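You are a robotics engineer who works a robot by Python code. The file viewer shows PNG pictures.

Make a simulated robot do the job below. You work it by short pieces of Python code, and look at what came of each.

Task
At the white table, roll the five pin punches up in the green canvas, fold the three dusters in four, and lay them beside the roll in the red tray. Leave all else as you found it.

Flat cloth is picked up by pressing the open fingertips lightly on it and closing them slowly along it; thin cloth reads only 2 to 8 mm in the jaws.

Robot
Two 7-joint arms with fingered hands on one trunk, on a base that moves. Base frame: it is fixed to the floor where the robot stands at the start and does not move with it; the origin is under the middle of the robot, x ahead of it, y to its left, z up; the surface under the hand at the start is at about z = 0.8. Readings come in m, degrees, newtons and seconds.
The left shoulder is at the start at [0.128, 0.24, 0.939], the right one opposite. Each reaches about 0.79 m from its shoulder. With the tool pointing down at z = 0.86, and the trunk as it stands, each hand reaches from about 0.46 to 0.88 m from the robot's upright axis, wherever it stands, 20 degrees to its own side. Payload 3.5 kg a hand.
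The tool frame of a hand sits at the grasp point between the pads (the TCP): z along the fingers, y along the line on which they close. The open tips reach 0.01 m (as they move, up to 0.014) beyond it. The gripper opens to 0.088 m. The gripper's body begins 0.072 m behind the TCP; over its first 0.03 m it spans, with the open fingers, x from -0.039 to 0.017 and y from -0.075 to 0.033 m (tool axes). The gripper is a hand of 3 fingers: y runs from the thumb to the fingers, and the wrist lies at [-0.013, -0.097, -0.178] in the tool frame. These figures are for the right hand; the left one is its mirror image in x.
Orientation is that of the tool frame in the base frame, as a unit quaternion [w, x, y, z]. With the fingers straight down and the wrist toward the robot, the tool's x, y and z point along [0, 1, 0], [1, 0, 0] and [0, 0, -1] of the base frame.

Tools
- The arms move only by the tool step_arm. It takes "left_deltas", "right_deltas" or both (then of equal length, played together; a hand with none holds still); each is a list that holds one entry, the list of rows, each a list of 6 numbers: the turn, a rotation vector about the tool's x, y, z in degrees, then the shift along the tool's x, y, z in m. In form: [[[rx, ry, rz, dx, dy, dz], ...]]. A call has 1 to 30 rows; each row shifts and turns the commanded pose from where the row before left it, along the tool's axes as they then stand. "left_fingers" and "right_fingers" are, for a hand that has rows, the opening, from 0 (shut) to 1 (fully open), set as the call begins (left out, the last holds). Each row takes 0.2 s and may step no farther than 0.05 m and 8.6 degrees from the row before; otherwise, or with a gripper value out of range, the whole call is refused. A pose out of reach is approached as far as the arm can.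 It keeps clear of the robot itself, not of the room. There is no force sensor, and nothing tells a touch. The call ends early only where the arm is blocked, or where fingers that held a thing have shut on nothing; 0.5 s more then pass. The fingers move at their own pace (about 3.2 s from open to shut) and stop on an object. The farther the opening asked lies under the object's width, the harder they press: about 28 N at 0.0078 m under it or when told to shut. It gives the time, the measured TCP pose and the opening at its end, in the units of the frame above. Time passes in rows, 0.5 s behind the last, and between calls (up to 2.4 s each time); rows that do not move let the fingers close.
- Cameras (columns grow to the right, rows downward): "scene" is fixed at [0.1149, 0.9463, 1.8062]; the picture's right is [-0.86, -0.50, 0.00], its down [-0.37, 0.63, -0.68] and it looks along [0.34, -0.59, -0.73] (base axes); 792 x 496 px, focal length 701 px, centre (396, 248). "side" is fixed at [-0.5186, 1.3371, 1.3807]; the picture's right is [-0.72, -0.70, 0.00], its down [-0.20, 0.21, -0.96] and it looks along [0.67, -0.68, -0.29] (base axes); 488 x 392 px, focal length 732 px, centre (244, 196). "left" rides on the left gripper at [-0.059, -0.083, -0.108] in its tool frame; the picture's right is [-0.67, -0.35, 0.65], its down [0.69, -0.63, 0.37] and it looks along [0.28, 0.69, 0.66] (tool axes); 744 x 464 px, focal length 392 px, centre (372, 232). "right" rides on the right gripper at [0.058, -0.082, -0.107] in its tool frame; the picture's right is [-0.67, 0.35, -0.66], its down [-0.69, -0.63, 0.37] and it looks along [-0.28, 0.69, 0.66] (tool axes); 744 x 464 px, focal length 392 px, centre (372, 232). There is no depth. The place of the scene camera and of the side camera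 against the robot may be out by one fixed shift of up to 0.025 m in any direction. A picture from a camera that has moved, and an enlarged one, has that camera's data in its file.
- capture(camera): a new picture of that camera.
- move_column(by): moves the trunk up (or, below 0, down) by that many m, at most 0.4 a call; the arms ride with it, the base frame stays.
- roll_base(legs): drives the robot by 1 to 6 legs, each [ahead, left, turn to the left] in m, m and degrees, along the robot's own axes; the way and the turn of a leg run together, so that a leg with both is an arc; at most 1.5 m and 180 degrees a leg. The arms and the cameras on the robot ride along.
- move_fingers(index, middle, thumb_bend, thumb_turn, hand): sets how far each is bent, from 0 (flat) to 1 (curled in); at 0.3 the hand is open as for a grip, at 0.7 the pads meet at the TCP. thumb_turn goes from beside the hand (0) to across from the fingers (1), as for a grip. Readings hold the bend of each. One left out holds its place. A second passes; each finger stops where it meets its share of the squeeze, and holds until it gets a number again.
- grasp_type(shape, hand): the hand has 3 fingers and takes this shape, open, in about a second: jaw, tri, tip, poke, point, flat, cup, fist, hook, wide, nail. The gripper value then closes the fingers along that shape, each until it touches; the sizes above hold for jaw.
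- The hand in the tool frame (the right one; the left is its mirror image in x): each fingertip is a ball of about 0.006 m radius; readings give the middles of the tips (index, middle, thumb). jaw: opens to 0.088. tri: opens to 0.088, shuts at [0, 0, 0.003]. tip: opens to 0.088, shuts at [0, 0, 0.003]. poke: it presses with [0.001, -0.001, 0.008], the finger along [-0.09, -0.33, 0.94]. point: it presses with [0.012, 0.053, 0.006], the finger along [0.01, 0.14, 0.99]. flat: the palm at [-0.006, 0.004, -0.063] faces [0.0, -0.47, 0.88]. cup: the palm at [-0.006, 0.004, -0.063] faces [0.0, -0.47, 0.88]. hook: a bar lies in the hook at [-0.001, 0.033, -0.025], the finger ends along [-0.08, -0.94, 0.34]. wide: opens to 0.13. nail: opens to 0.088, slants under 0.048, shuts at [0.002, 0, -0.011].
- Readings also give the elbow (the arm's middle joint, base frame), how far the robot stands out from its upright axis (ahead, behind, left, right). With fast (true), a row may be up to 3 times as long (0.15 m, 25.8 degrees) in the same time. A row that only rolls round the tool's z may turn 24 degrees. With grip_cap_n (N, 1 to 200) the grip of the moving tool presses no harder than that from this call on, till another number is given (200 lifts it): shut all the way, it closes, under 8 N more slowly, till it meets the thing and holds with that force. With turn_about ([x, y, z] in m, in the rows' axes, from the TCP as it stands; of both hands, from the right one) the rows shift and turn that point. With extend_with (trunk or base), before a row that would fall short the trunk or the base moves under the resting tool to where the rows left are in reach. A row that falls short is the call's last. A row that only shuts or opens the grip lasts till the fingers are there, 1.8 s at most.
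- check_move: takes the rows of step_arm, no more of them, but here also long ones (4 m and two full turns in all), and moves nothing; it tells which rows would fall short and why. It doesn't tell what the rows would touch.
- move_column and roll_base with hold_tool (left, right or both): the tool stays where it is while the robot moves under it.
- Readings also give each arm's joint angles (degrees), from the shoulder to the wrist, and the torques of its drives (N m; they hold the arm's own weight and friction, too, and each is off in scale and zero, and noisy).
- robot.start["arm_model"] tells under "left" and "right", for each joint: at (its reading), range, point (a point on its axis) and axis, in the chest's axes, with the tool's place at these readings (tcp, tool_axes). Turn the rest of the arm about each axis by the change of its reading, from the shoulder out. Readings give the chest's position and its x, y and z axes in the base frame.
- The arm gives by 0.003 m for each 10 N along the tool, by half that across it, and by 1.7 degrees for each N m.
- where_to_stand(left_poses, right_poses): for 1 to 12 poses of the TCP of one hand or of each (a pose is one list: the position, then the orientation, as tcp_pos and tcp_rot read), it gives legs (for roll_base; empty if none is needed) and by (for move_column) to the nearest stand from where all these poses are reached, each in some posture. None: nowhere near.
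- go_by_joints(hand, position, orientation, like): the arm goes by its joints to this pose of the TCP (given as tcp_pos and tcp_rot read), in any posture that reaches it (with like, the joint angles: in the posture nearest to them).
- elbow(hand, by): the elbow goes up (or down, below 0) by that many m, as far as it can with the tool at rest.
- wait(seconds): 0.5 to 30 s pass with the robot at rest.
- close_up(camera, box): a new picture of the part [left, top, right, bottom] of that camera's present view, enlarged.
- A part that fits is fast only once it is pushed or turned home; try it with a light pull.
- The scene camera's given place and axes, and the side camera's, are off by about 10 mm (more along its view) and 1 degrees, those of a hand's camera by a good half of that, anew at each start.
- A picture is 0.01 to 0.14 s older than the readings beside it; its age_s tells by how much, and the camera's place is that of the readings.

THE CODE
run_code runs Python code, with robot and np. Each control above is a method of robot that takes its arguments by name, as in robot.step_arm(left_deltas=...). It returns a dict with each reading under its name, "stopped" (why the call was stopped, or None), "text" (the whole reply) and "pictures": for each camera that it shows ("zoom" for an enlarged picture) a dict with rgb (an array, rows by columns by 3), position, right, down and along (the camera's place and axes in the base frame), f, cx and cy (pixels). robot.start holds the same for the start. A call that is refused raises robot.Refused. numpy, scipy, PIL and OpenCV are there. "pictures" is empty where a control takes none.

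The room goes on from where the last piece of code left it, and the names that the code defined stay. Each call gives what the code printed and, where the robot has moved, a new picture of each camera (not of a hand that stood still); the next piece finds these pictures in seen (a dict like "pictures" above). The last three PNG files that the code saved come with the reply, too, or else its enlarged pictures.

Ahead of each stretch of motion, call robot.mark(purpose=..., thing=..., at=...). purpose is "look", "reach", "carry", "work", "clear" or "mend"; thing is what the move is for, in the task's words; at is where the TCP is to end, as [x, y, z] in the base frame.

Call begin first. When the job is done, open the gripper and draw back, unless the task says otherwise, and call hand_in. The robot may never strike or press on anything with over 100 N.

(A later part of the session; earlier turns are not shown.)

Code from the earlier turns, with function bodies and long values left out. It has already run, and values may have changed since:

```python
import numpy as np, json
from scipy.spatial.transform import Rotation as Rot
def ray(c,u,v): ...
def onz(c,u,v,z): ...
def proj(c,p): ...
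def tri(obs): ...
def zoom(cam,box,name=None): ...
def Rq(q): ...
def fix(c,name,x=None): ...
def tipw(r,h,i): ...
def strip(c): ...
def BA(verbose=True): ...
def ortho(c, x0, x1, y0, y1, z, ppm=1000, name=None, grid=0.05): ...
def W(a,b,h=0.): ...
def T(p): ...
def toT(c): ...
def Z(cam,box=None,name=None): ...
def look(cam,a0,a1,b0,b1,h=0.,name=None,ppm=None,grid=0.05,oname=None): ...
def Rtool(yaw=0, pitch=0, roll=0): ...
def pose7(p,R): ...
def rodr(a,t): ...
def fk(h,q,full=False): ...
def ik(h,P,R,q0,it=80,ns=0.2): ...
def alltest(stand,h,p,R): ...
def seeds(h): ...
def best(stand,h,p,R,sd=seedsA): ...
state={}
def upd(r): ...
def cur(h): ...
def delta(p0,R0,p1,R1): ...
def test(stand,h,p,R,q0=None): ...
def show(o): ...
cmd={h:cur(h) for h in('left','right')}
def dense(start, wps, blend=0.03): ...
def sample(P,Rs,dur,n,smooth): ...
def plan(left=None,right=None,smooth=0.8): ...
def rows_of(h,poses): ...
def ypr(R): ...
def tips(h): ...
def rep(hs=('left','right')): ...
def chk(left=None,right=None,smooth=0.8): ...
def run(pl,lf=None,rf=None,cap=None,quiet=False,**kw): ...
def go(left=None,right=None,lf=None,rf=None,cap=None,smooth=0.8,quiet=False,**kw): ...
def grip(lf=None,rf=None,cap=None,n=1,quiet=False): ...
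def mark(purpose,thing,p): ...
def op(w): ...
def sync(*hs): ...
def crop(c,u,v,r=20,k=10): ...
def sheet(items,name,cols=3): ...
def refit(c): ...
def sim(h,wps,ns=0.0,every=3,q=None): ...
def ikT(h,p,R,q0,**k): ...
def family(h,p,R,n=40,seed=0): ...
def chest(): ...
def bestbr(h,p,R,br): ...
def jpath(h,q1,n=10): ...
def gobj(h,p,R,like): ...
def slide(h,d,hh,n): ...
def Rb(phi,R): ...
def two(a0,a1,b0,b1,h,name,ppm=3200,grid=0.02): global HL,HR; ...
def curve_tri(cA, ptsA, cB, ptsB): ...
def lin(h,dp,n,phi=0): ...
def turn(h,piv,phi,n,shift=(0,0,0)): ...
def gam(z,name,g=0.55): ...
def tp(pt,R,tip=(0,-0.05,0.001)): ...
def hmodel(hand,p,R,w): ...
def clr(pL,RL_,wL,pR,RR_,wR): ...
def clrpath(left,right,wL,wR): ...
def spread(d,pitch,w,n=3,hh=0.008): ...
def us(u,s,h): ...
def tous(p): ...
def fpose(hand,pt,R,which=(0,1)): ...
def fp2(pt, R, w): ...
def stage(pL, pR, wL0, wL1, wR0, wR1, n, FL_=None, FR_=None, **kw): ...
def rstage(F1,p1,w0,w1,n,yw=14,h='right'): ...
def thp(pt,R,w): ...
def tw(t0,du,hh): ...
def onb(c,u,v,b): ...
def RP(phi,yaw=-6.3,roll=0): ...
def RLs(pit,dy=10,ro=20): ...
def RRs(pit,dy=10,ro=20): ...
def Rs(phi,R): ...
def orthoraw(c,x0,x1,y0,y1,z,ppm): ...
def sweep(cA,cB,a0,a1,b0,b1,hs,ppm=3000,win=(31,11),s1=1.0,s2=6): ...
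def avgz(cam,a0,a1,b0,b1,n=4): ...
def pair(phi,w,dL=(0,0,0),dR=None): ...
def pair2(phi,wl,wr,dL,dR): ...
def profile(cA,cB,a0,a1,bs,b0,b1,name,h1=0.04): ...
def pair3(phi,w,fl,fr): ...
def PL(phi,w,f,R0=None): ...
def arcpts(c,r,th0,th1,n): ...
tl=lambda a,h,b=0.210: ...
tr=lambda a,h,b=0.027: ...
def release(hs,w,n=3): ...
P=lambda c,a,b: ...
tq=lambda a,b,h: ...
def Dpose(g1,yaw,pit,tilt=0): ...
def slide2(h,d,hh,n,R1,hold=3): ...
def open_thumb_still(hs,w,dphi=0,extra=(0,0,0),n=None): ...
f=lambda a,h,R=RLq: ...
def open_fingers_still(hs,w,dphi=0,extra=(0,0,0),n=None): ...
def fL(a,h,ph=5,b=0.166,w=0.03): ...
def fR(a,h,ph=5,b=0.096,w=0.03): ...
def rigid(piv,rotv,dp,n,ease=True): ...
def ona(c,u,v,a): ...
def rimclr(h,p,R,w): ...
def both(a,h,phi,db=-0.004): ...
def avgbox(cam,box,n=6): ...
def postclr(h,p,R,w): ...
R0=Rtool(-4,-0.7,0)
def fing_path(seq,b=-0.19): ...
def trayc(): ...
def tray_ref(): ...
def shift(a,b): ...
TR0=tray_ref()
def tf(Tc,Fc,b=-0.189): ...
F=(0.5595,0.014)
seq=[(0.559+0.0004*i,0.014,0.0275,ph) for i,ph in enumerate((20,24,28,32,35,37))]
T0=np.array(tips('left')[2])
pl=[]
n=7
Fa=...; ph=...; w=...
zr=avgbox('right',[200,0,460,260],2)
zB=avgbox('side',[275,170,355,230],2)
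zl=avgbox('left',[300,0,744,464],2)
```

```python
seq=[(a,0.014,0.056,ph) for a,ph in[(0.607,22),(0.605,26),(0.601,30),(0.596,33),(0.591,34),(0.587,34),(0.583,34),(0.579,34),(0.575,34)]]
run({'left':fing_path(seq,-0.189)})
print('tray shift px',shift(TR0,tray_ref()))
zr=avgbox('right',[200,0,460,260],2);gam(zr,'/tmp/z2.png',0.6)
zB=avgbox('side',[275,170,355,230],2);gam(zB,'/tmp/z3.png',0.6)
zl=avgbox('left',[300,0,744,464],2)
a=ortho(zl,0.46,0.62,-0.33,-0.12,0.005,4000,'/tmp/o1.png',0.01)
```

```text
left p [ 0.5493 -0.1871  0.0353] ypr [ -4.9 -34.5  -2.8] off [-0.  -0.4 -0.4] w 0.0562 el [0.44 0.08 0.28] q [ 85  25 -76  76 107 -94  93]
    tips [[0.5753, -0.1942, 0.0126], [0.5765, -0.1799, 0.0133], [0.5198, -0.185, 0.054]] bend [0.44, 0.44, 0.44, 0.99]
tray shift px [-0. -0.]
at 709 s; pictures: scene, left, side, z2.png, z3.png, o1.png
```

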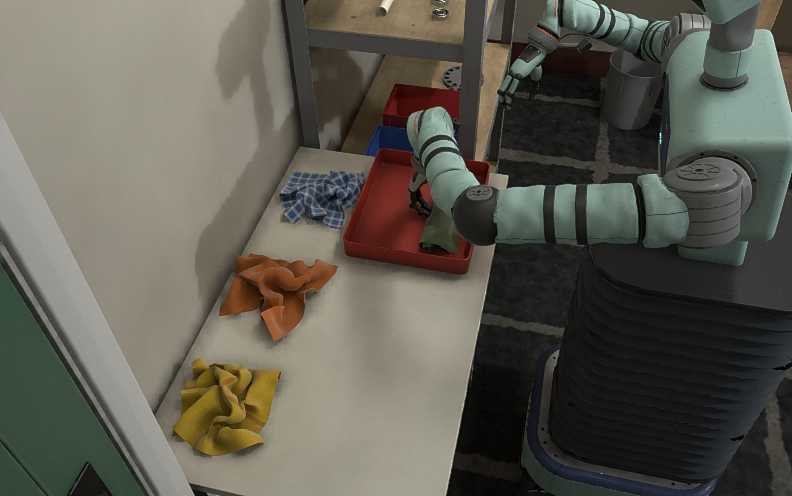

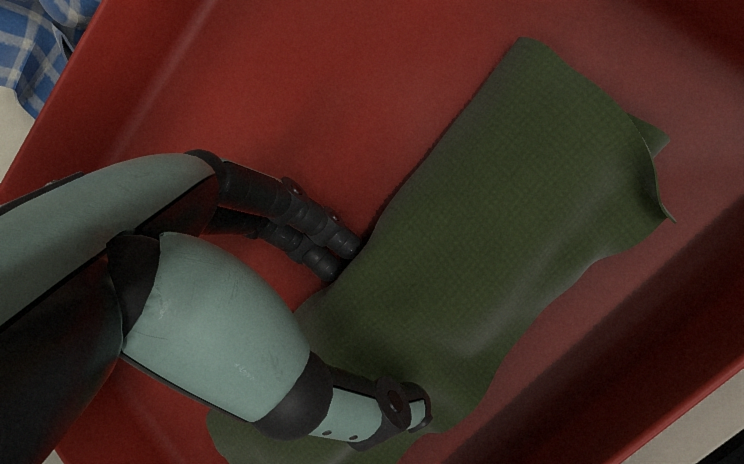

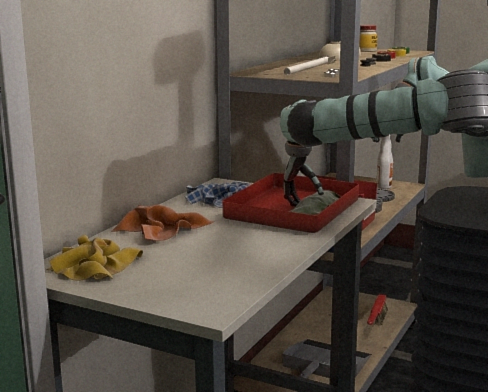

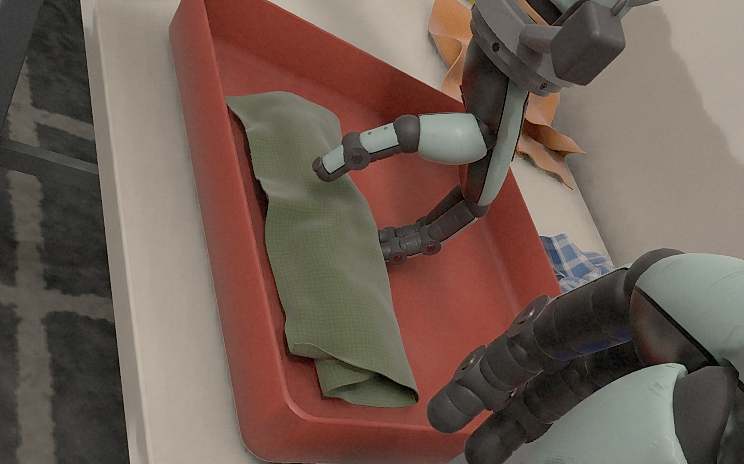

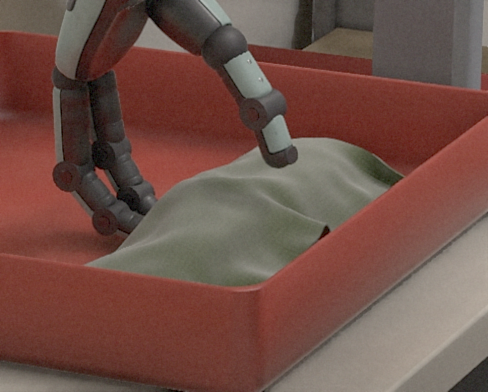

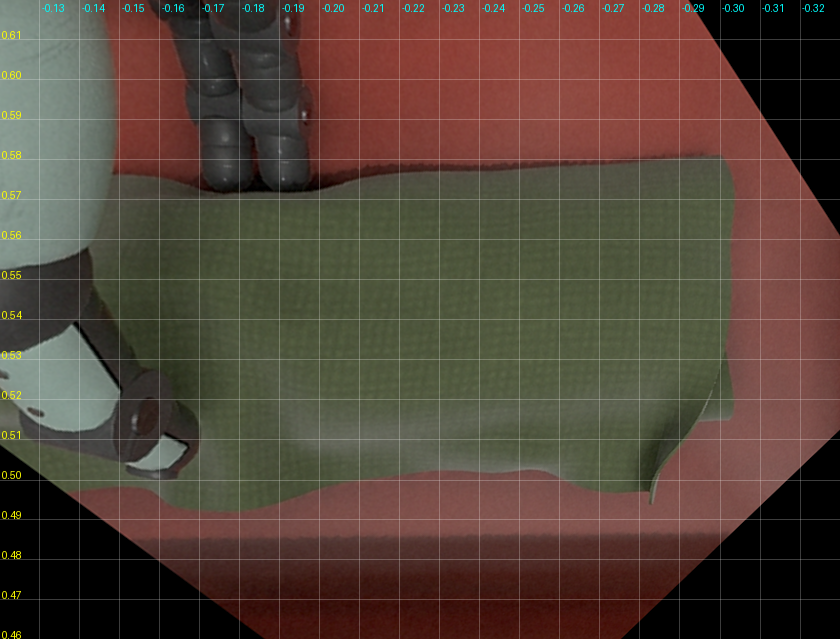

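```python
run({'left':lin('left',(-0.027,0,0.0005),9)})
print('tray shift px',shift(TR0,tray_ref()))
zB=avgbox('side',[275,170,355,230],2);gam(zB,'/tmp/z3.png',0.6)
zl=avgbox('left',[300,0,744,464],2);gam(zl,'/tmp/z1.png',0.5)
a=ortho(zl,0.46,0.62,-0.33,-0.12,0.012,4000,'/tmp/o1.png',0.01)
```

```text
left p [ 0.5218 -0.1875  0.0359] ypr [ -4.9 -34.5  -2.8] off [-0.5 -0.9 -0.3] w 0.0559 el [0.44 0.1  0.28] q [ 84  27 -78  84 106 -94  99]
    tips [[0.5478, -0.1947, 0.0132], [0.5494, -0.1807, 0.0131], [0.4922, -0.1855, 0.0546]] bend [0.45, 0.44, 0.45, 0.99]
tray shift px [-0.  0.]
at 711 s; pictures: scene, left, side, z3.png, z1.png, o1.png
```

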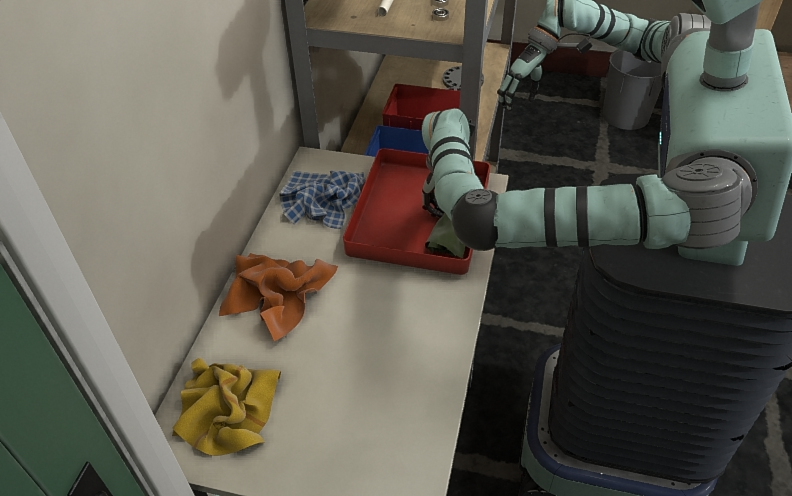

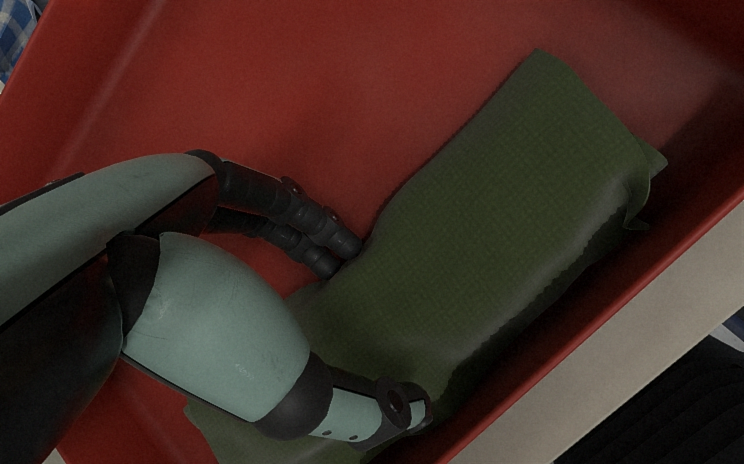

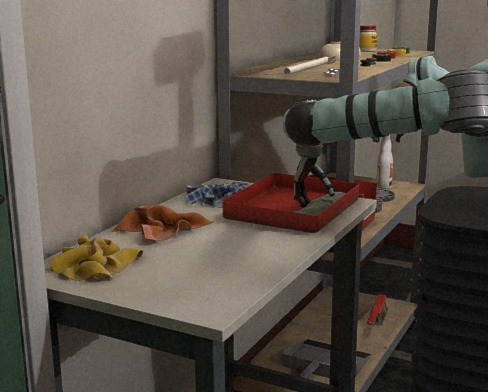

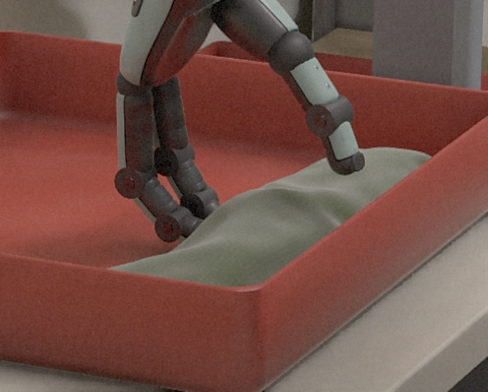

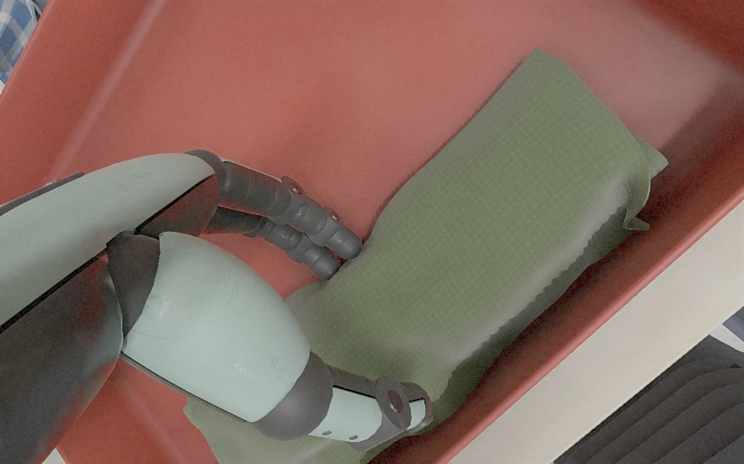

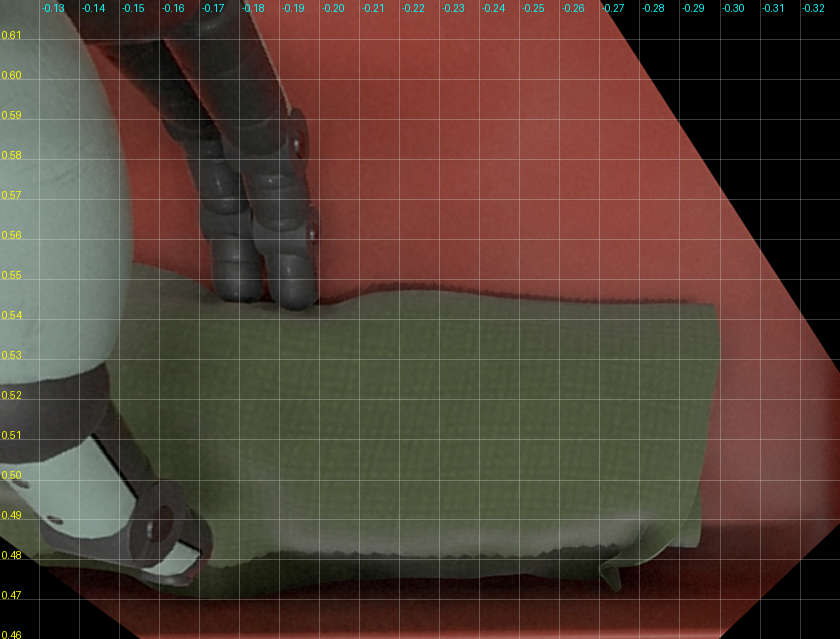

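```python
R=cmd['left'][1]
wl=[(fp2((0.565,-0.186,0.0145),R,0.056),R,0.007),(fp2((0.578,-0.16,0.0145),R,0.056),R,0.008),(fp2((0.572,-0.142,0.014),R,0.056),R,0.007),(fp2((0.549,-0.142,0.014),R,0.056),R,0.003)]
go(wl,smooth=0.6)
print('tray shift px',shift(TR0,tray_ref()))
zB=avgbox('side',[275,170,355,230],2);gam(zB,'/tmp/z3.png',0.6)
zl=avgbox('left',[160,0,744,464],2);gam(zl,'/tmp/z1.png',0.5)
a=ortho(zl,0.46,0.62,-0.33,-0.06,0.012,3300,'/tmp/o1.png',0.01)
```

```text
left p [ 0.5224 -0.1403  0.035 ] ypr [ -4.9 -34.5  -2.8] off [-1.  -0.6 -0.7] w 0.0562 el [0.43 0.14 0.29] q [ 82  35 -77  90 106 -94  97]
    tips [[0.549, -0.1479, 0.0129], [0.5497, -0.1329, 0.0115], [0.4928, -0.1382, 0.0537]] bend [0.44, 0.44, 0.45, 0.99]
tray shift px [-0.  0.]
at 715 s; pictures: scene, left, side, z3.png, z1.png, o1.png
```

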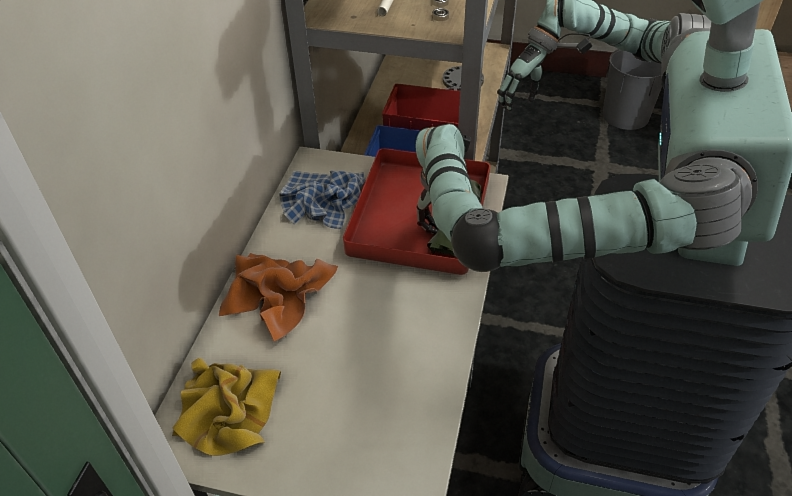

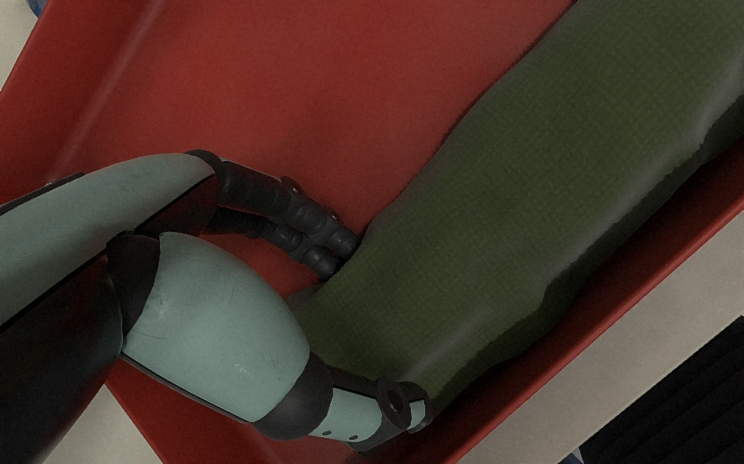

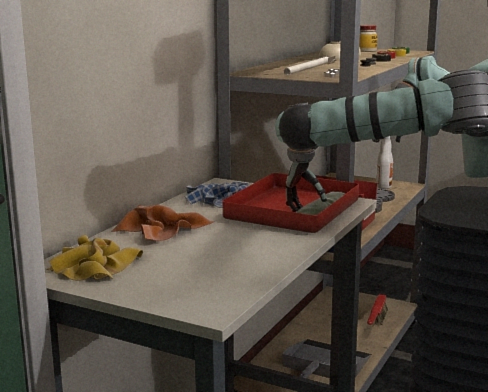

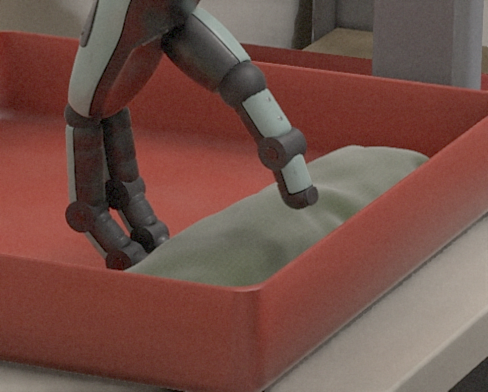

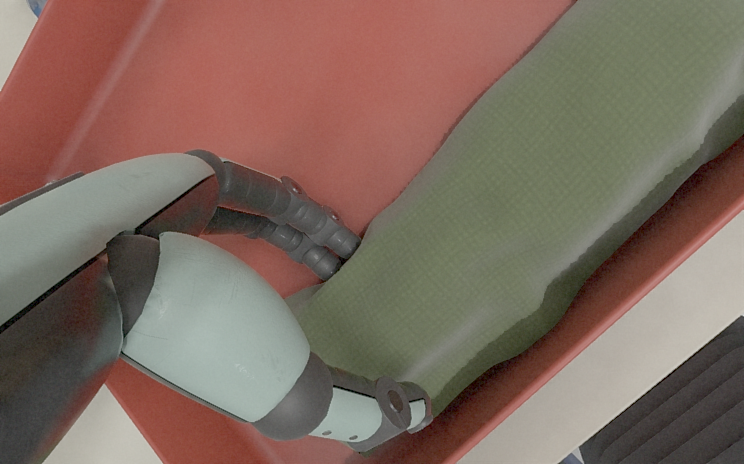

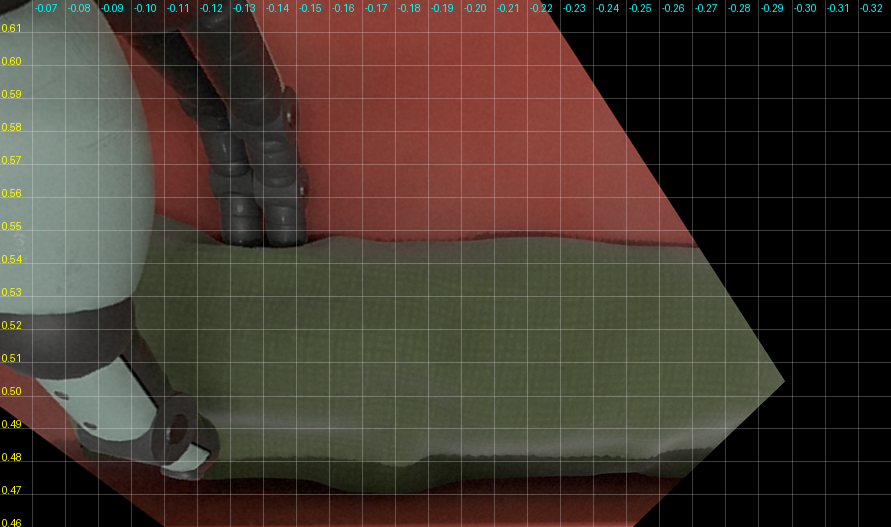

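```python
mark('reach','blue checked duster',(0.70,-0.09,0.11))
R=cmd['left'][1]
wl=[(fp2((0.562,-0.14,0.022),R,0.056),R,0.006),((0.57,-0.12,0.085),Rb(18,R0),0.012),((0.69,-0.06,0.12),Rtool(-45,0,0),0.02)]
chk(wl)
go(wl,lf=op(0.031))
zs=avgbox('scene',[415,160,505,270],4);gam(zs,'/tmp/z1.png',0.55)
zr=avgbox('right',[200,0,460,260],3);gam(zr,'/tmp/z2.png',0.6)
zd=avgbox('scene',[270,160,375,235],4);gam(zd,'/tmp/z3.png',0.75)
```

```text
16 rows: every row is in reach
left fingertips at the last pose, as now bent (base frame): [[0.707, 0.113, 0.917], [0.713, 0.125, 0.916], [0.648, 0.151, 0.917]]
left p [ 0.6896 -0.0602  0.1189] ypr [-45.2   0.3   0.1] off [-0.4 -0.2 -1.1] w 0.03 el [0.41 0.2  0.29] q [ 76  46 -58  79  96 -66  18]
    tips [[0.7009, -0.0778, 0.1156], [0.7109, -0.0687, 0.1157], [0.6733, -0.0437, 0.1154]] bend [0.56, 0.56, 0.57, 1.0]
at 719 s; pictures: scene, left, side, z1.png, z2.png, z3.png
```

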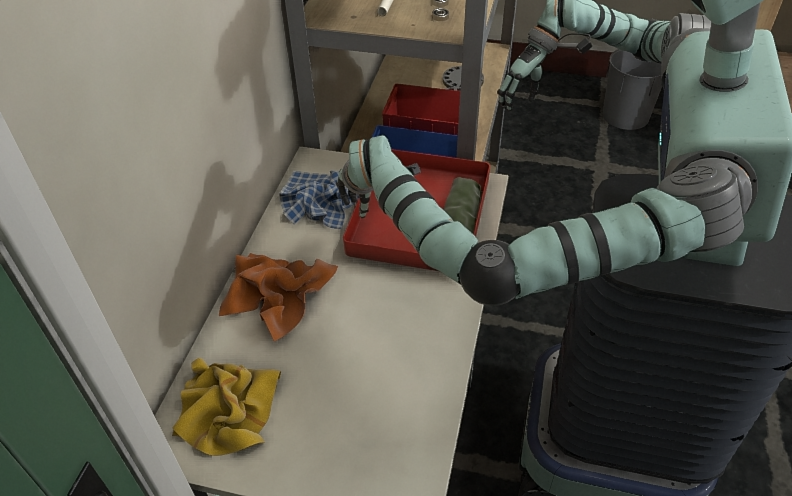

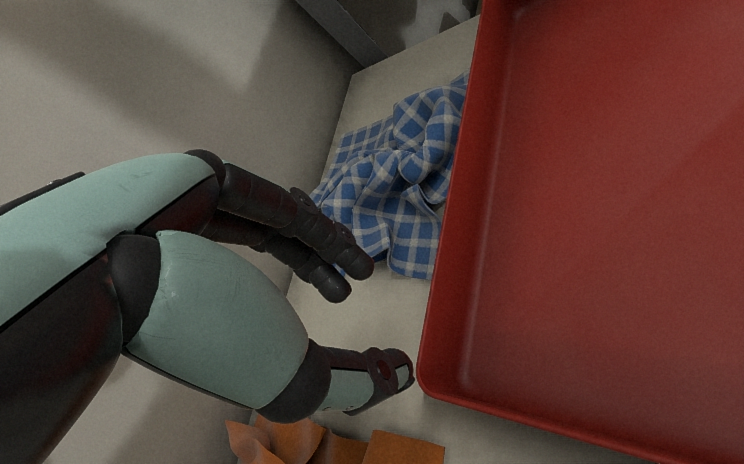

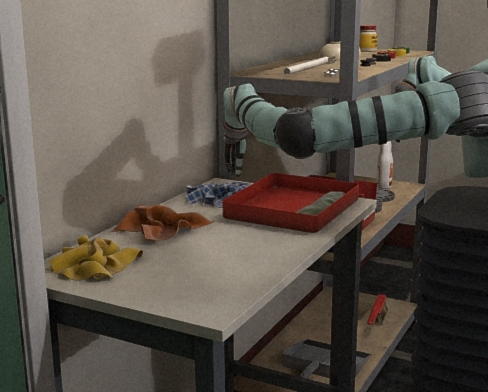

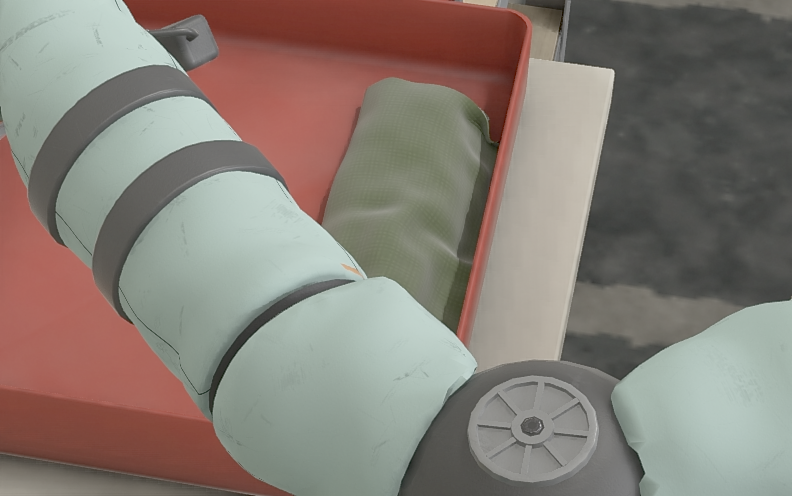

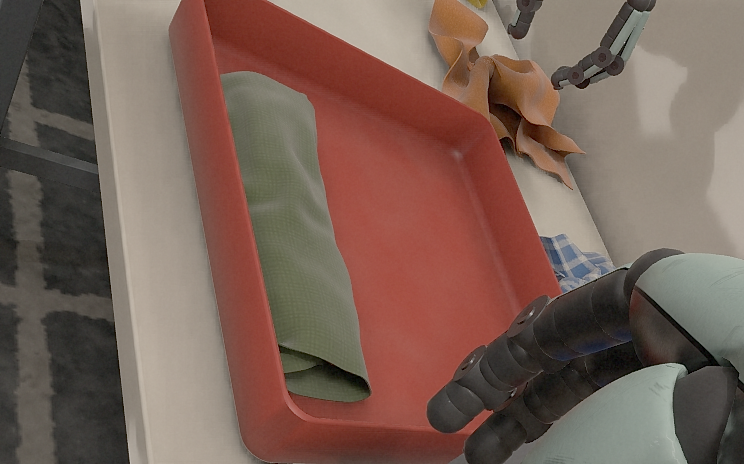

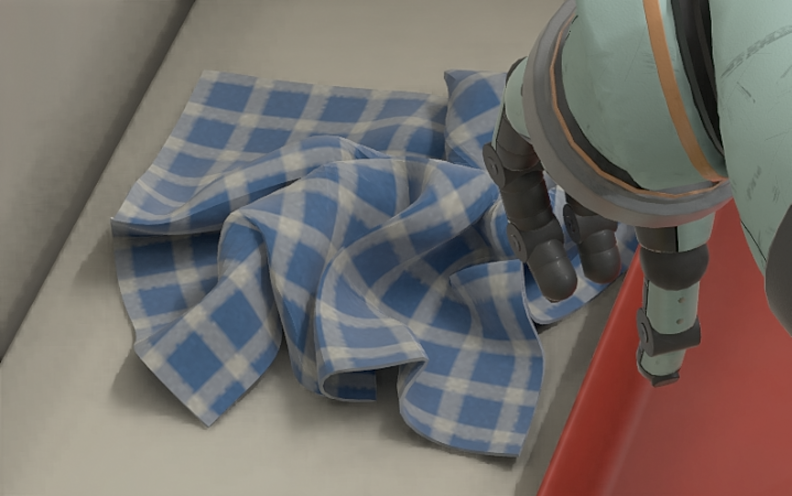

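```python
zo=avgbox('scene',[205,240,350,350],4);gam(zo,'/tmp/z1.png',0.75)
zy=avgbox('scene',[160,345,295,465],4);gam(zy,'/tmp/z2.png',0.75)
zo2=avgbox('side',[105,185,200,250],4);gam(zo2,'/tmp/z3.png',0.7)
zor=avgbox('right',[335,0,425,80],4)
```

```text
at 719 s; pictures: z1.png, z2.png, z3.png
```

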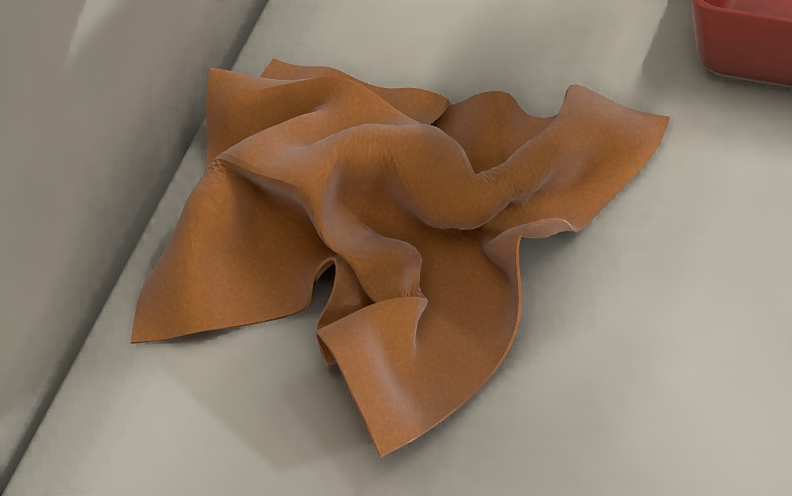

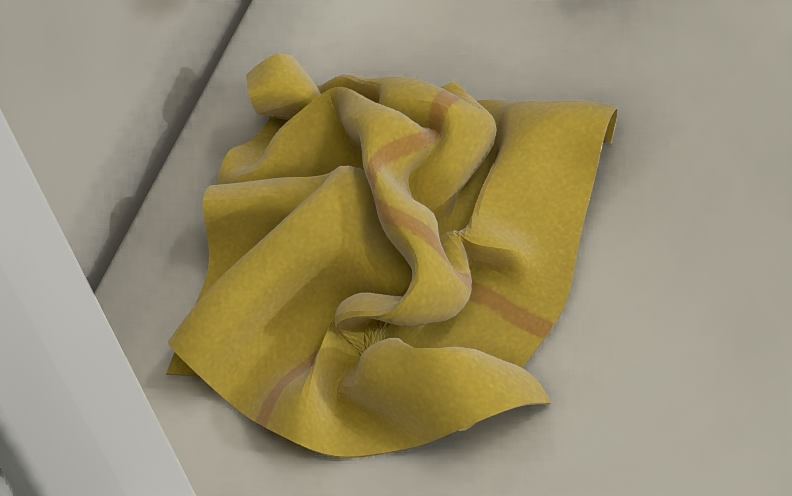

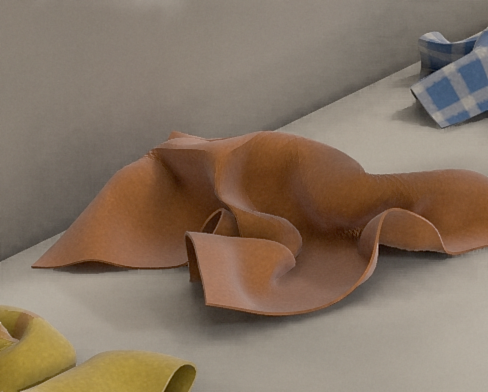

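```python
print('NL',tri([(zo,380,457),(zo2,206,305)]),'FL',tri([(zo,132,343),(zo2,31,267)]))
print('hump',tri([(zo,521,238),(zo2,388,211)]),'dip',tri([(zo,580,231),(zo2,445,253)]),'L1',tri([(zo,318,332),(zo2,188,233)]))
print('NR',np.round(onz(zo,668,117,0.002),4),np.round(onz(zo,668,117,0.01),4))
zl=avgbox('left',[340,400,470,464],3);gam(zl,'/tmp/z1.png',0.6)
gam(zor,'/tmp/z2.png',0.7)
zo3=avgbox('side',[160,190,240,245],4);gam(zo3,'/tmp/z3.png',0.7)
```

```text
NL (array([0.7692, 0.2044, 0.019 ]), array([0.0001, 0.0001])) FL (array([0.8948, 0.1635, 0.0028]), array([0.0001, 0.0001]))
hump (array([0.7478, 0.0954, 0.0312]), array([0.0001, 0.0001])) dip (array([0.7361, 0.0657, 0.0042]), array([0.001, 0.001])) L1 (array([0.81  , 0.1603, 0.0311]), array([0.0004, 0.0004]))
NR [ 0.7195 -0.0075  0.002 ] [ 0.7168 -0.0006  0.01  ]
at 719 s; pictures: z1.png, z2.png, z3.png
```

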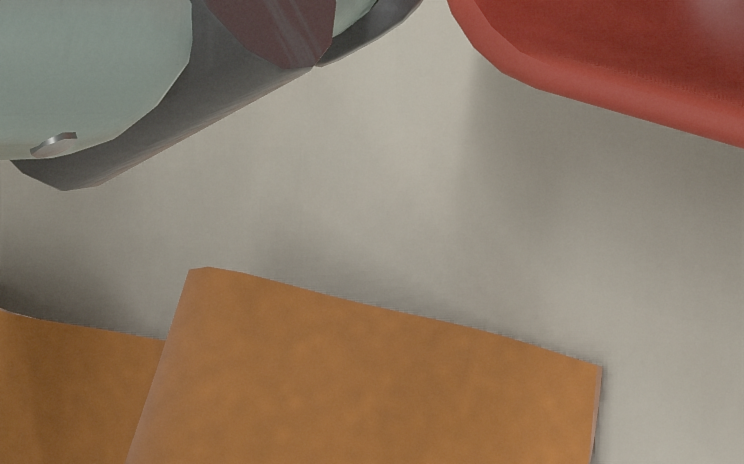

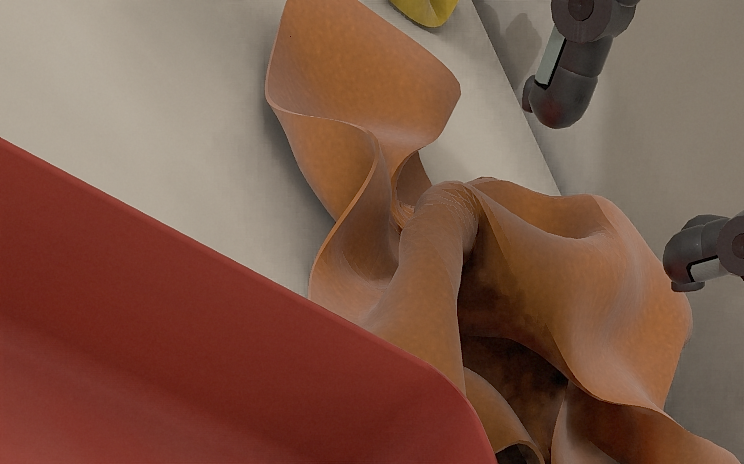

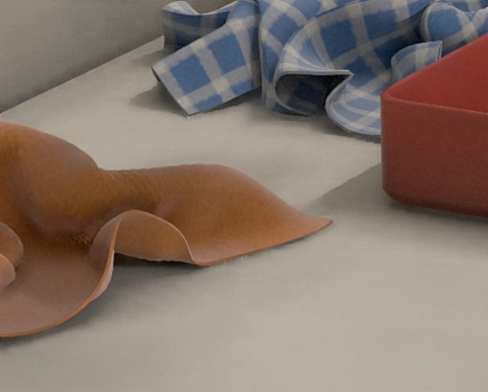

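```python
NR=tri([(zo,668,117),(zo3,332,221),(zl,602,366)]);print('NR',NR)
print([j['range'] for j in robot.start['arm_model']['left']['joints']] if 'joints' in robot.start['arm_model']['left'] else robot.start['arm_model']['left'])
mark('reach','near corners of the orange duster',(0.69,0.19,0.12))
r=upd(robot.roll_base(legs=[[0.02,0.255,0]]));print(r['stopped'])
sync('left','right');rep(['left','right']);print(T(state['chest position']))
```

```text
NR (array([ 0.719 , -0.0077,  0.0012]), array([0.0008, 0.0001, 0.0009]))
{'at': [-2.46, 93.57, 68.17, 129.16, 131.52, -112.66, 79.11], 'range': [[-66.0, 170.0], [-23.0, 147.0], [-147.0, 147.0], [2.0, 144.0], [-164.0, 164.0], [-164.0, 164.0], [-172.0, 172.0]], 'point': [[0.0355, 0.1717, 0.0002], [0.0346, 0.2391, 0.0003], [0.0337, 0.3293, 0.006], [0.0431, 0.5381, 0.0457], [0.0797, 0.498, 0.1248], [0.1423, 0.3674, 0.2545], [0.1905, 0.3675, 0.2281]], 'axis': [[0.0018, -0.955, -0.2967], [0.9992, 0.0133, -0.0367], [0.0109, -0.9979, -0.0636], [0.9137, 0.0358, -0.4049], [-0.322, 0.6718, -0.6671], [-0.8464, -0.1642, -0.5067], [-0.8776, -0.002, 0.4794]], 'slides': [False, False, False, False, False, False, False], 'tcp': [0.3039, 0.3551, 0.1324], 'tool_axes': [[-0.0016, 1.0, 0.0014], [0.911, 0.0009, 0.4123], [0.4123, 0.0019, -0.911]]}
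None
left p [0.7084 0.1974 0.1189] ypr [-45.1   0.3   0.1] off [0. 0. 0.] w 0.03 el [0.42 0.46 0.29] q [ 76  46 -58  79  96 -66  18]
    tips [[0.7197, 0.1798, 0.1156], [0.7298, 0.1889, 0.1157], [0.692, 0.2138, 0.1154]] bend [0.56, 0.56, 0.57, 1.0]
right p [ 0.4496 -0.1626  0.1503] ypr [48.   4.7  4. ] off [0. 0. 0.] w 0.0524 el [ 0.19 -0.42  0.19] q [ 10  61  11 136 110 -92  25]
    tips [[0.4671, -0.1348, 0.1504], [0.4791, -0.1449, 0.149], [0.4272, -0.1869, 0.1448]] bend [0.46, 0.46, 0.46, 1.0]
[0.1018 0.0879 0.3358]
at 721 s; pictures: scene, right, left, side
```

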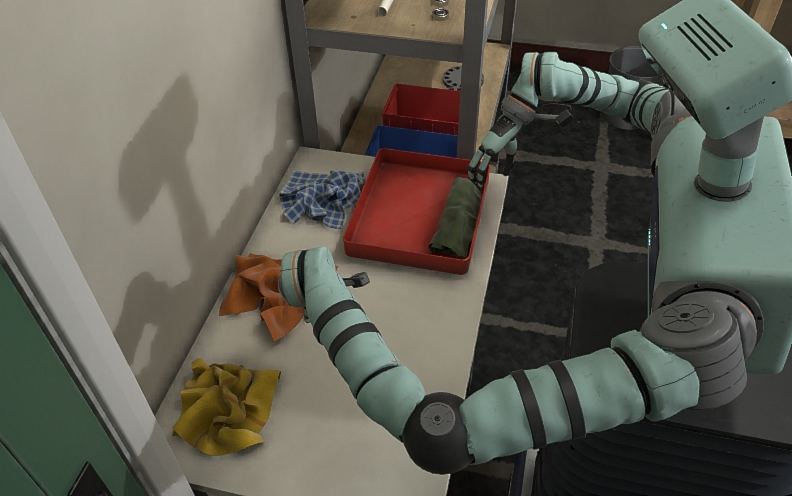

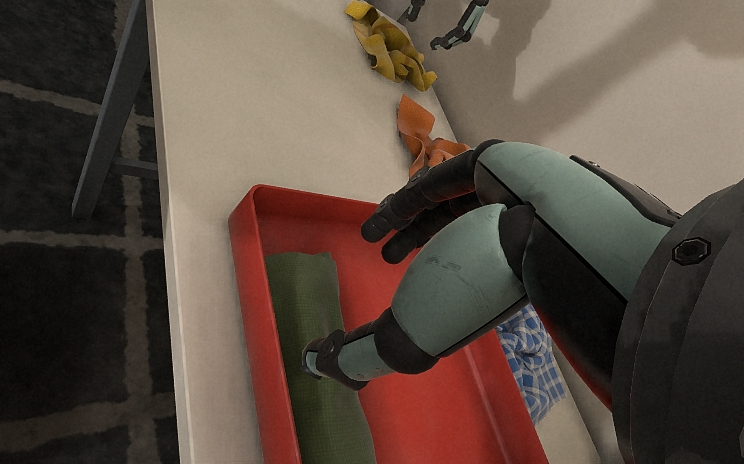

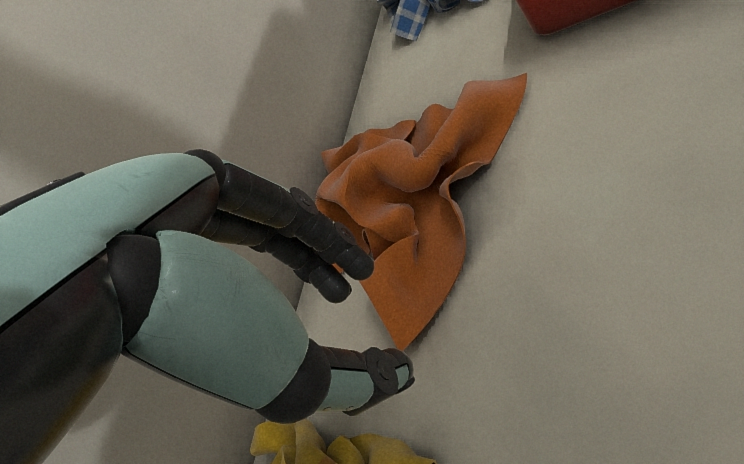

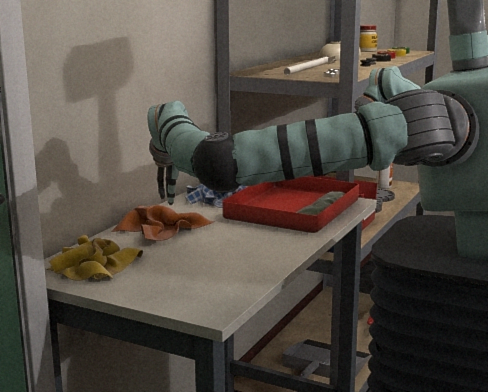

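```python
zs=avgbox('scene',[410,165,500,270],4);gam(zs,'/tmp/z1.png',0.55)
zs2=avgbox('scene',[420,228,480,266],8);gam(zs2,'/tmp/z2.png',0.45)
zl=avgbox('left',[300,50,560,370],3)
ortho(zl,0.68,0.93,-0.04,0.25,0.008,2800,'/tmp/o1.png',0.02)
def frame2(c,psi,half,h,dL,dR,lean=0.0):
    # both hands on an edge centred at c (a,b), normal at yaw psi; lean>0 = hands lean toward the fingers' side
    e=np.array([-np.sin(np.radians(psi)),np.cos(np.radians(psi))]);ax=np.r_[e,0]
    Q=Rot.from_rotvec(ax*lean,degrees=True).as_matrix()
    return {'left':(np.r_[np.array(c)+e*half,h],Q@Rtool(psi+dL,-0.7,0)),'right':(np.r_[np.array(c)-e*half,h],Q@Rtool(psi+dR,-0.7,0))}
def nvec(psi): return np.array([np.cos(np.radians(psi)),np.sin(np.radians(psi))])
def wps(Fs,sp):
    sp=sp if hasattr(sp,'__len__') else [sp]*len(Fs)
    return [(*F['left'],s) for F,s in zip(Fs,sp)],[(*F['right'],s) for F,s in zip(Fs,sp)]
PSI=68;n_=nvec(PSI);C0_=np.array([0.625,0.15])
Fs=[frame2((0.70,0.10),-5,0.11,0.10,-45,14,-10),frame2((0.64,0.09),25,0.11,0.26,-45,14,-25),frame2(C0_-0.0625*n_,PSI,0.11,0.26,-45,14,-25),frame2(C0_+0.075*n_,PSI,0.11,0.12,-45,14,-15),frame2(C0_-0.05*n_,PSI,0.11,0.02,-45,14,-25)]
wl,wr=wps(Fs,0.03)
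wl=[((0.765,0.19,0.03),Rtool(-75,0,0),0.03)]+wl;wr=[((0.60,-0.02,0.12),Rtool(10,0,0),0.03),((0.735,0.008,0.02),Rtool(0,0,0),0.03)]+wr
sim('left',wl,every=3);sim('right',wr,every=3)
```

```text
0 [0.71 0.2  0.11] err 0.000 m 66 [ 75  44 -57  74  98 -65  12] el [0.43 0.45 0.28] wr [0.66 0.28 0.29]
3 [0.75 0.19 0.05] err 0.000 m 33 [ 78  26 -50  35 115 -73 -35] el [0.45 0.36 0.26] wr [0.72 0.29 0.23]
6 [0.74 0.2  0.06] err 0.047 m 0 [ 88  15 -45   2 120 -76 -52] el [0.46 0.29 0.3 ] wr [0.74 0.29 0.23]
9 [0.69 0.21 0.12] err 0.160 m 0 [ 94  15 -49   2 116 -76 -34] el [0.46 0.28 0.33] wr [0.74 0.28 0.3 ]
12 [0.64 0.2  0.19] err 0.254 m 0 [106  11 -57   2 108 -84  -4] el [0.45 0.24 0.38] wr [0.73 0.21 0.4 ]
15 [0.59 0.19 0.26] err 0.309 m 0 [118   1 -67   2  98 -99  35] el [0.42 0.17 0.42] wr [0.68 0.08 0.48]
18 [0.55 0.16 0.26] err 0.296 m 0 [ 120  -14  -73    2   93 -122   80] el [0.37 0.11 0.4 ] wr [ 0.61 -0.05  0.44]
21 [0.51 0.14 0.26] err 0.261 m 0 [ 120  -22  -67    2   99 -149  119] el [0.34 0.08 0.38] wr [ 0.55 -0.11  0.4 ]
24 [0.52 0.19 0.2 ] err 0.287 m 0 [ 109  -18  -74    2   92 -136  112] el [0.38 0.11 0.34] wr [ 0.61 -0.06  0.33]
27 [0.55 0.25 0.14] err 0.300 m 0 [  99  -10  -79    2   86 -118   99] el [0.41 0.15 0.3 ] wr [0.67 0.03 0.27]
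30 [0.53 0.21 0.08] err 0.275 m 0 [  89  -20  -86    2   79 -116  112] el [0.37 0.13 0.25] wr [ 0.6  -0.02  0.16]
33 [0.51 0.15 0.03] err 0.234 m 0 [  83  -23  -90    2   76 -111  115] el [0.35 0.12 0.23] wr [ 0.57 -0.03  0.11]
34 [0.5  0.14 0.02] err 0.232 m 0 [  83  -23  -90    2   75 -110  114] el [0.35 0.12 0.22] wr [ 0.57 -0.03  0.11]
0 [ 0.46 -0.16  0.15] err 0.000 m 8 [ 13  61   7 136 107 -92  28] el [ 0.2  -0.41  0.19] wr [ 0.4  -0.25  0.32]
3 [ 0.52 -0.1   0.14] err 0.000 m 12 [ 34  56 -17 132  86 -97  57] el [ 0.29 -0.38  0.19] wr [ 0.44 -0.17  0.31]
6 [ 0.58 -0.04  0.12] err 0.000 m 25 [  51   43  -34  119   74 -111   82] el [ 0.37 -0.31  0.19] wr [ 0.49 -0.08  0.3 ]
9 [ 0.65 -0.01  0.08] err 0.000 m 45 [  56   32  -39   99   61 -104   80] el [ 0.39 -0.25  0.18] wr [ 0.56 -0.03  0.26]
12 [0.72 0.   0.03] err 0.000 m 47 [ 62  24 -43  74  50 -87  73] el [ 0.41 -0.2   0.18] wr [ 0.62 -0.01  0.21]
15 [ 0.7  -0.01  0.08] err 0.000 m 54 [ 59  31 -41  90  51 -91  73] el [ 0.4  -0.24  0.18] wr [ 0.58 -0.03  0.25]
18 [ 0.69 -0.01  0.17] err 0.000 m 42 [ 60  40 -36 102  59 -85  59] el [ 0.4  -0.28  0.21] wr [ 0.56 -0.07  0.31]
21 [ 0.69 -0.01  0.25] err 0.000 m 41 [ 65  46 -31 103  73 -73  37] el [ 0.4  -0.31  0.25] wr [ 0.56 -0.11  0.38]
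24 [0.69 0.02 0.26] err 0.000 m 54 [ 68  43 -30  90  96 -68   4] el [ 0.42 -0.29  0.26] wr [ 0.61 -0.12  0.38]
27 [0.7  0.05 0.26] err 0.000 m 45 [ 75  34 -29  69 119 -80 -23] el [ 0.44 -0.24  0.27] wr [ 0.67 -0.11  0.38]
30 [0.73 0.1  0.2 ] err 0.000 m 46 [ 80  23 -32  52 115 -79 -33] el [ 0.45 -0.17  0.27] wr [ 0.7  -0.04  0.34]
33 [0.75 0.16 0.14] err 0.012 m 2 [ 95   3 -30   4 116 -75 -58] el [ 0.44 -0.05  0.33] wr [0.72 0.02 0.28]
36 [0.74 0.13 0.08] err 0.003 m 0 [ 89   4 -27   2 118 -73 -70] el [ 0.45 -0.06  0.3 ] wr [ 0.72 -0.01  0.22]
39 [0.71 0.07 0.03] err 0.028 m 0 [ 80   9 -21   2 123 -79 -81] el [ 0.45 -0.1   0.26] wr [ 0.71 -0.09  0.15]
40 [0.71 0.06 0.02] err 0.029 m 0 [ 79   9 -21   2 124 -80 -83] el [ 0.45 -0.11  0.26] wr [ 0.71 -0.1   0.14]
at 721 s; pictures: z1.png, z2.png, o1.png
```

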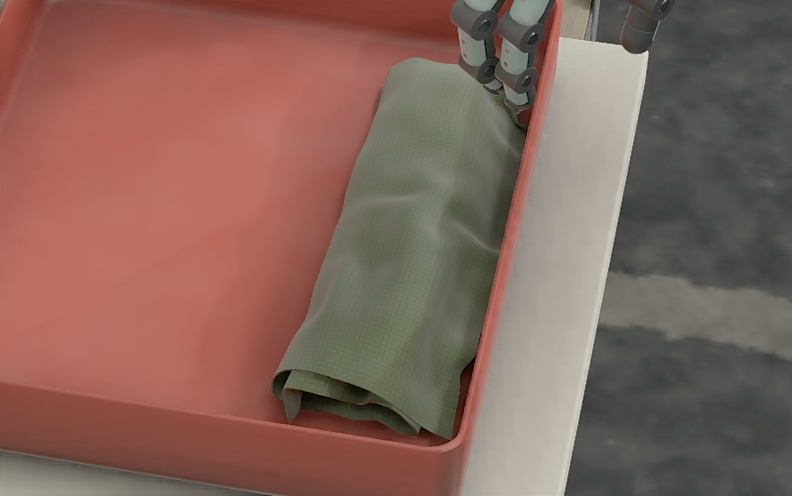

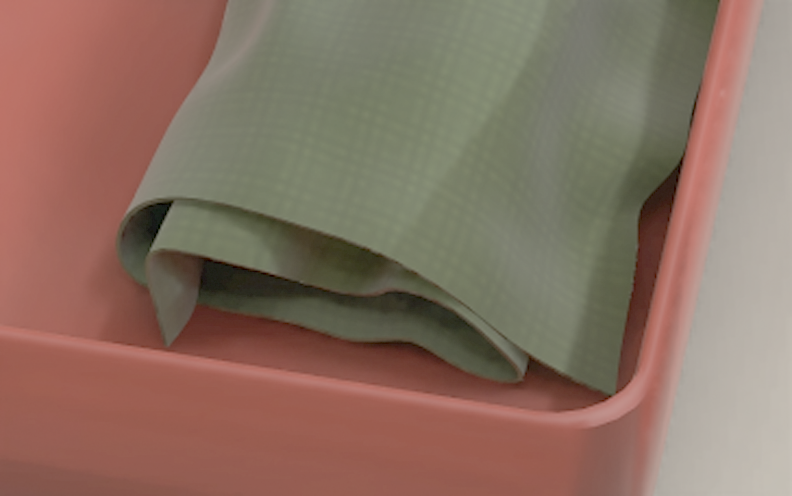

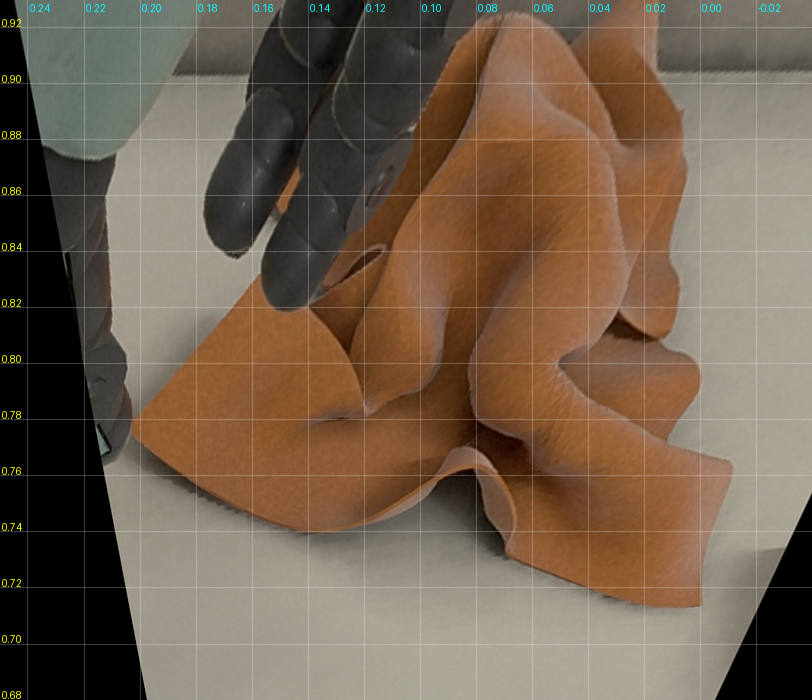

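```python
RL1=Rtool(-52,1.5,0);RR1=Rtool(2,1.5,0)
pL=np.array(fp2((0.776,0.170,0.006),RL1,0.031));pR=np.array(fp2((0.744,0.012,0.006),RR1,0.031))
pL[2]=0.0095;pR[2]=0.0092
wl=[((0.735,0.19,0.09),Rtool(-50,0,0),0.02),(pL+[0,0,0.04],RL1,0.012),(pL+[0,0,0.012],RL1,0.007),(pL,RL1,0.004)]
wr=[((0.60,-0.045,0.125),Rtool(18,0,0),0.032),(pR+[-0.004,0,0.05],RR1,0.025),(pR+[0,0,0.012],RR1,0.007),(pR,RR1,0.004)]
print(pL,pR,clrpath(wl,wr,0.031,0.031),min(rimclr('right',*x,0.052)[0] for x in plan(wl,wr)['right']))
chk(wl,wr)
mark('reach','near corners of the orange duster',pR)
go(wl,wr,lf=op(0.031),rf=op(0.031))
zl=avgbox('left',[240,120,600,464],2);gam(zl,'/tmp/z1.png',0.6)
zr=avgbox('right',[140,120,500,464],2);gam(zr,'/tmp/z2.png',0.6)
```

```text
[0.763  0.1866 0.0095] [0.7229 0.0113 0.0092] (np.float64(0.11), 12, 12) 0.028
22 rows: every row is in reach
left fingertips at the last pose, as now bent (base frame): [[0.695, 0.374, 0.807], [0.703, 0.386, 0.808], [0.662, 0.404, 0.806]]
right fingertips at the last pose, as now bent (base frame): [[0.72, 0.226, 0.807], [0.725, 0.212, 0.807], [0.66, 0.201, 0.805]]
left p [0.7635 0.1861 0.0105] ypr [-52.2   1.4  -0.1] off [ 0.5 -0.5  1. ] w 0.03 el [0.44 0.36 0.24] q [ 73  25 -51  39 102 -59 -22]
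    tips [[0.7726, 0.1672, 0.0076], [0.7837, 0.1749, 0.0077], [0.7506, 0.204, 0.0076]] bend [0.56, 0.56, 0.57, 1.0]
right p [0.7228 0.0113 0.0102] ypr [ 2.4  1.7 -0. ] off [-0.2  0.   1. ] w 0.0289 el [ 0.4  -0.2   0.17] q [ 59  22 -41  73  44 -83  70]
    tips [[0.7439, 0.0169, 0.0068], [0.7453, 0.0034, 0.0068], [0.7005, 0.0093, 0.0061]] bend [0.56, 0.56, 0.57, 1.0]
at 726 s; pictures: scene, right, left, side, z1.png, z2.png
```

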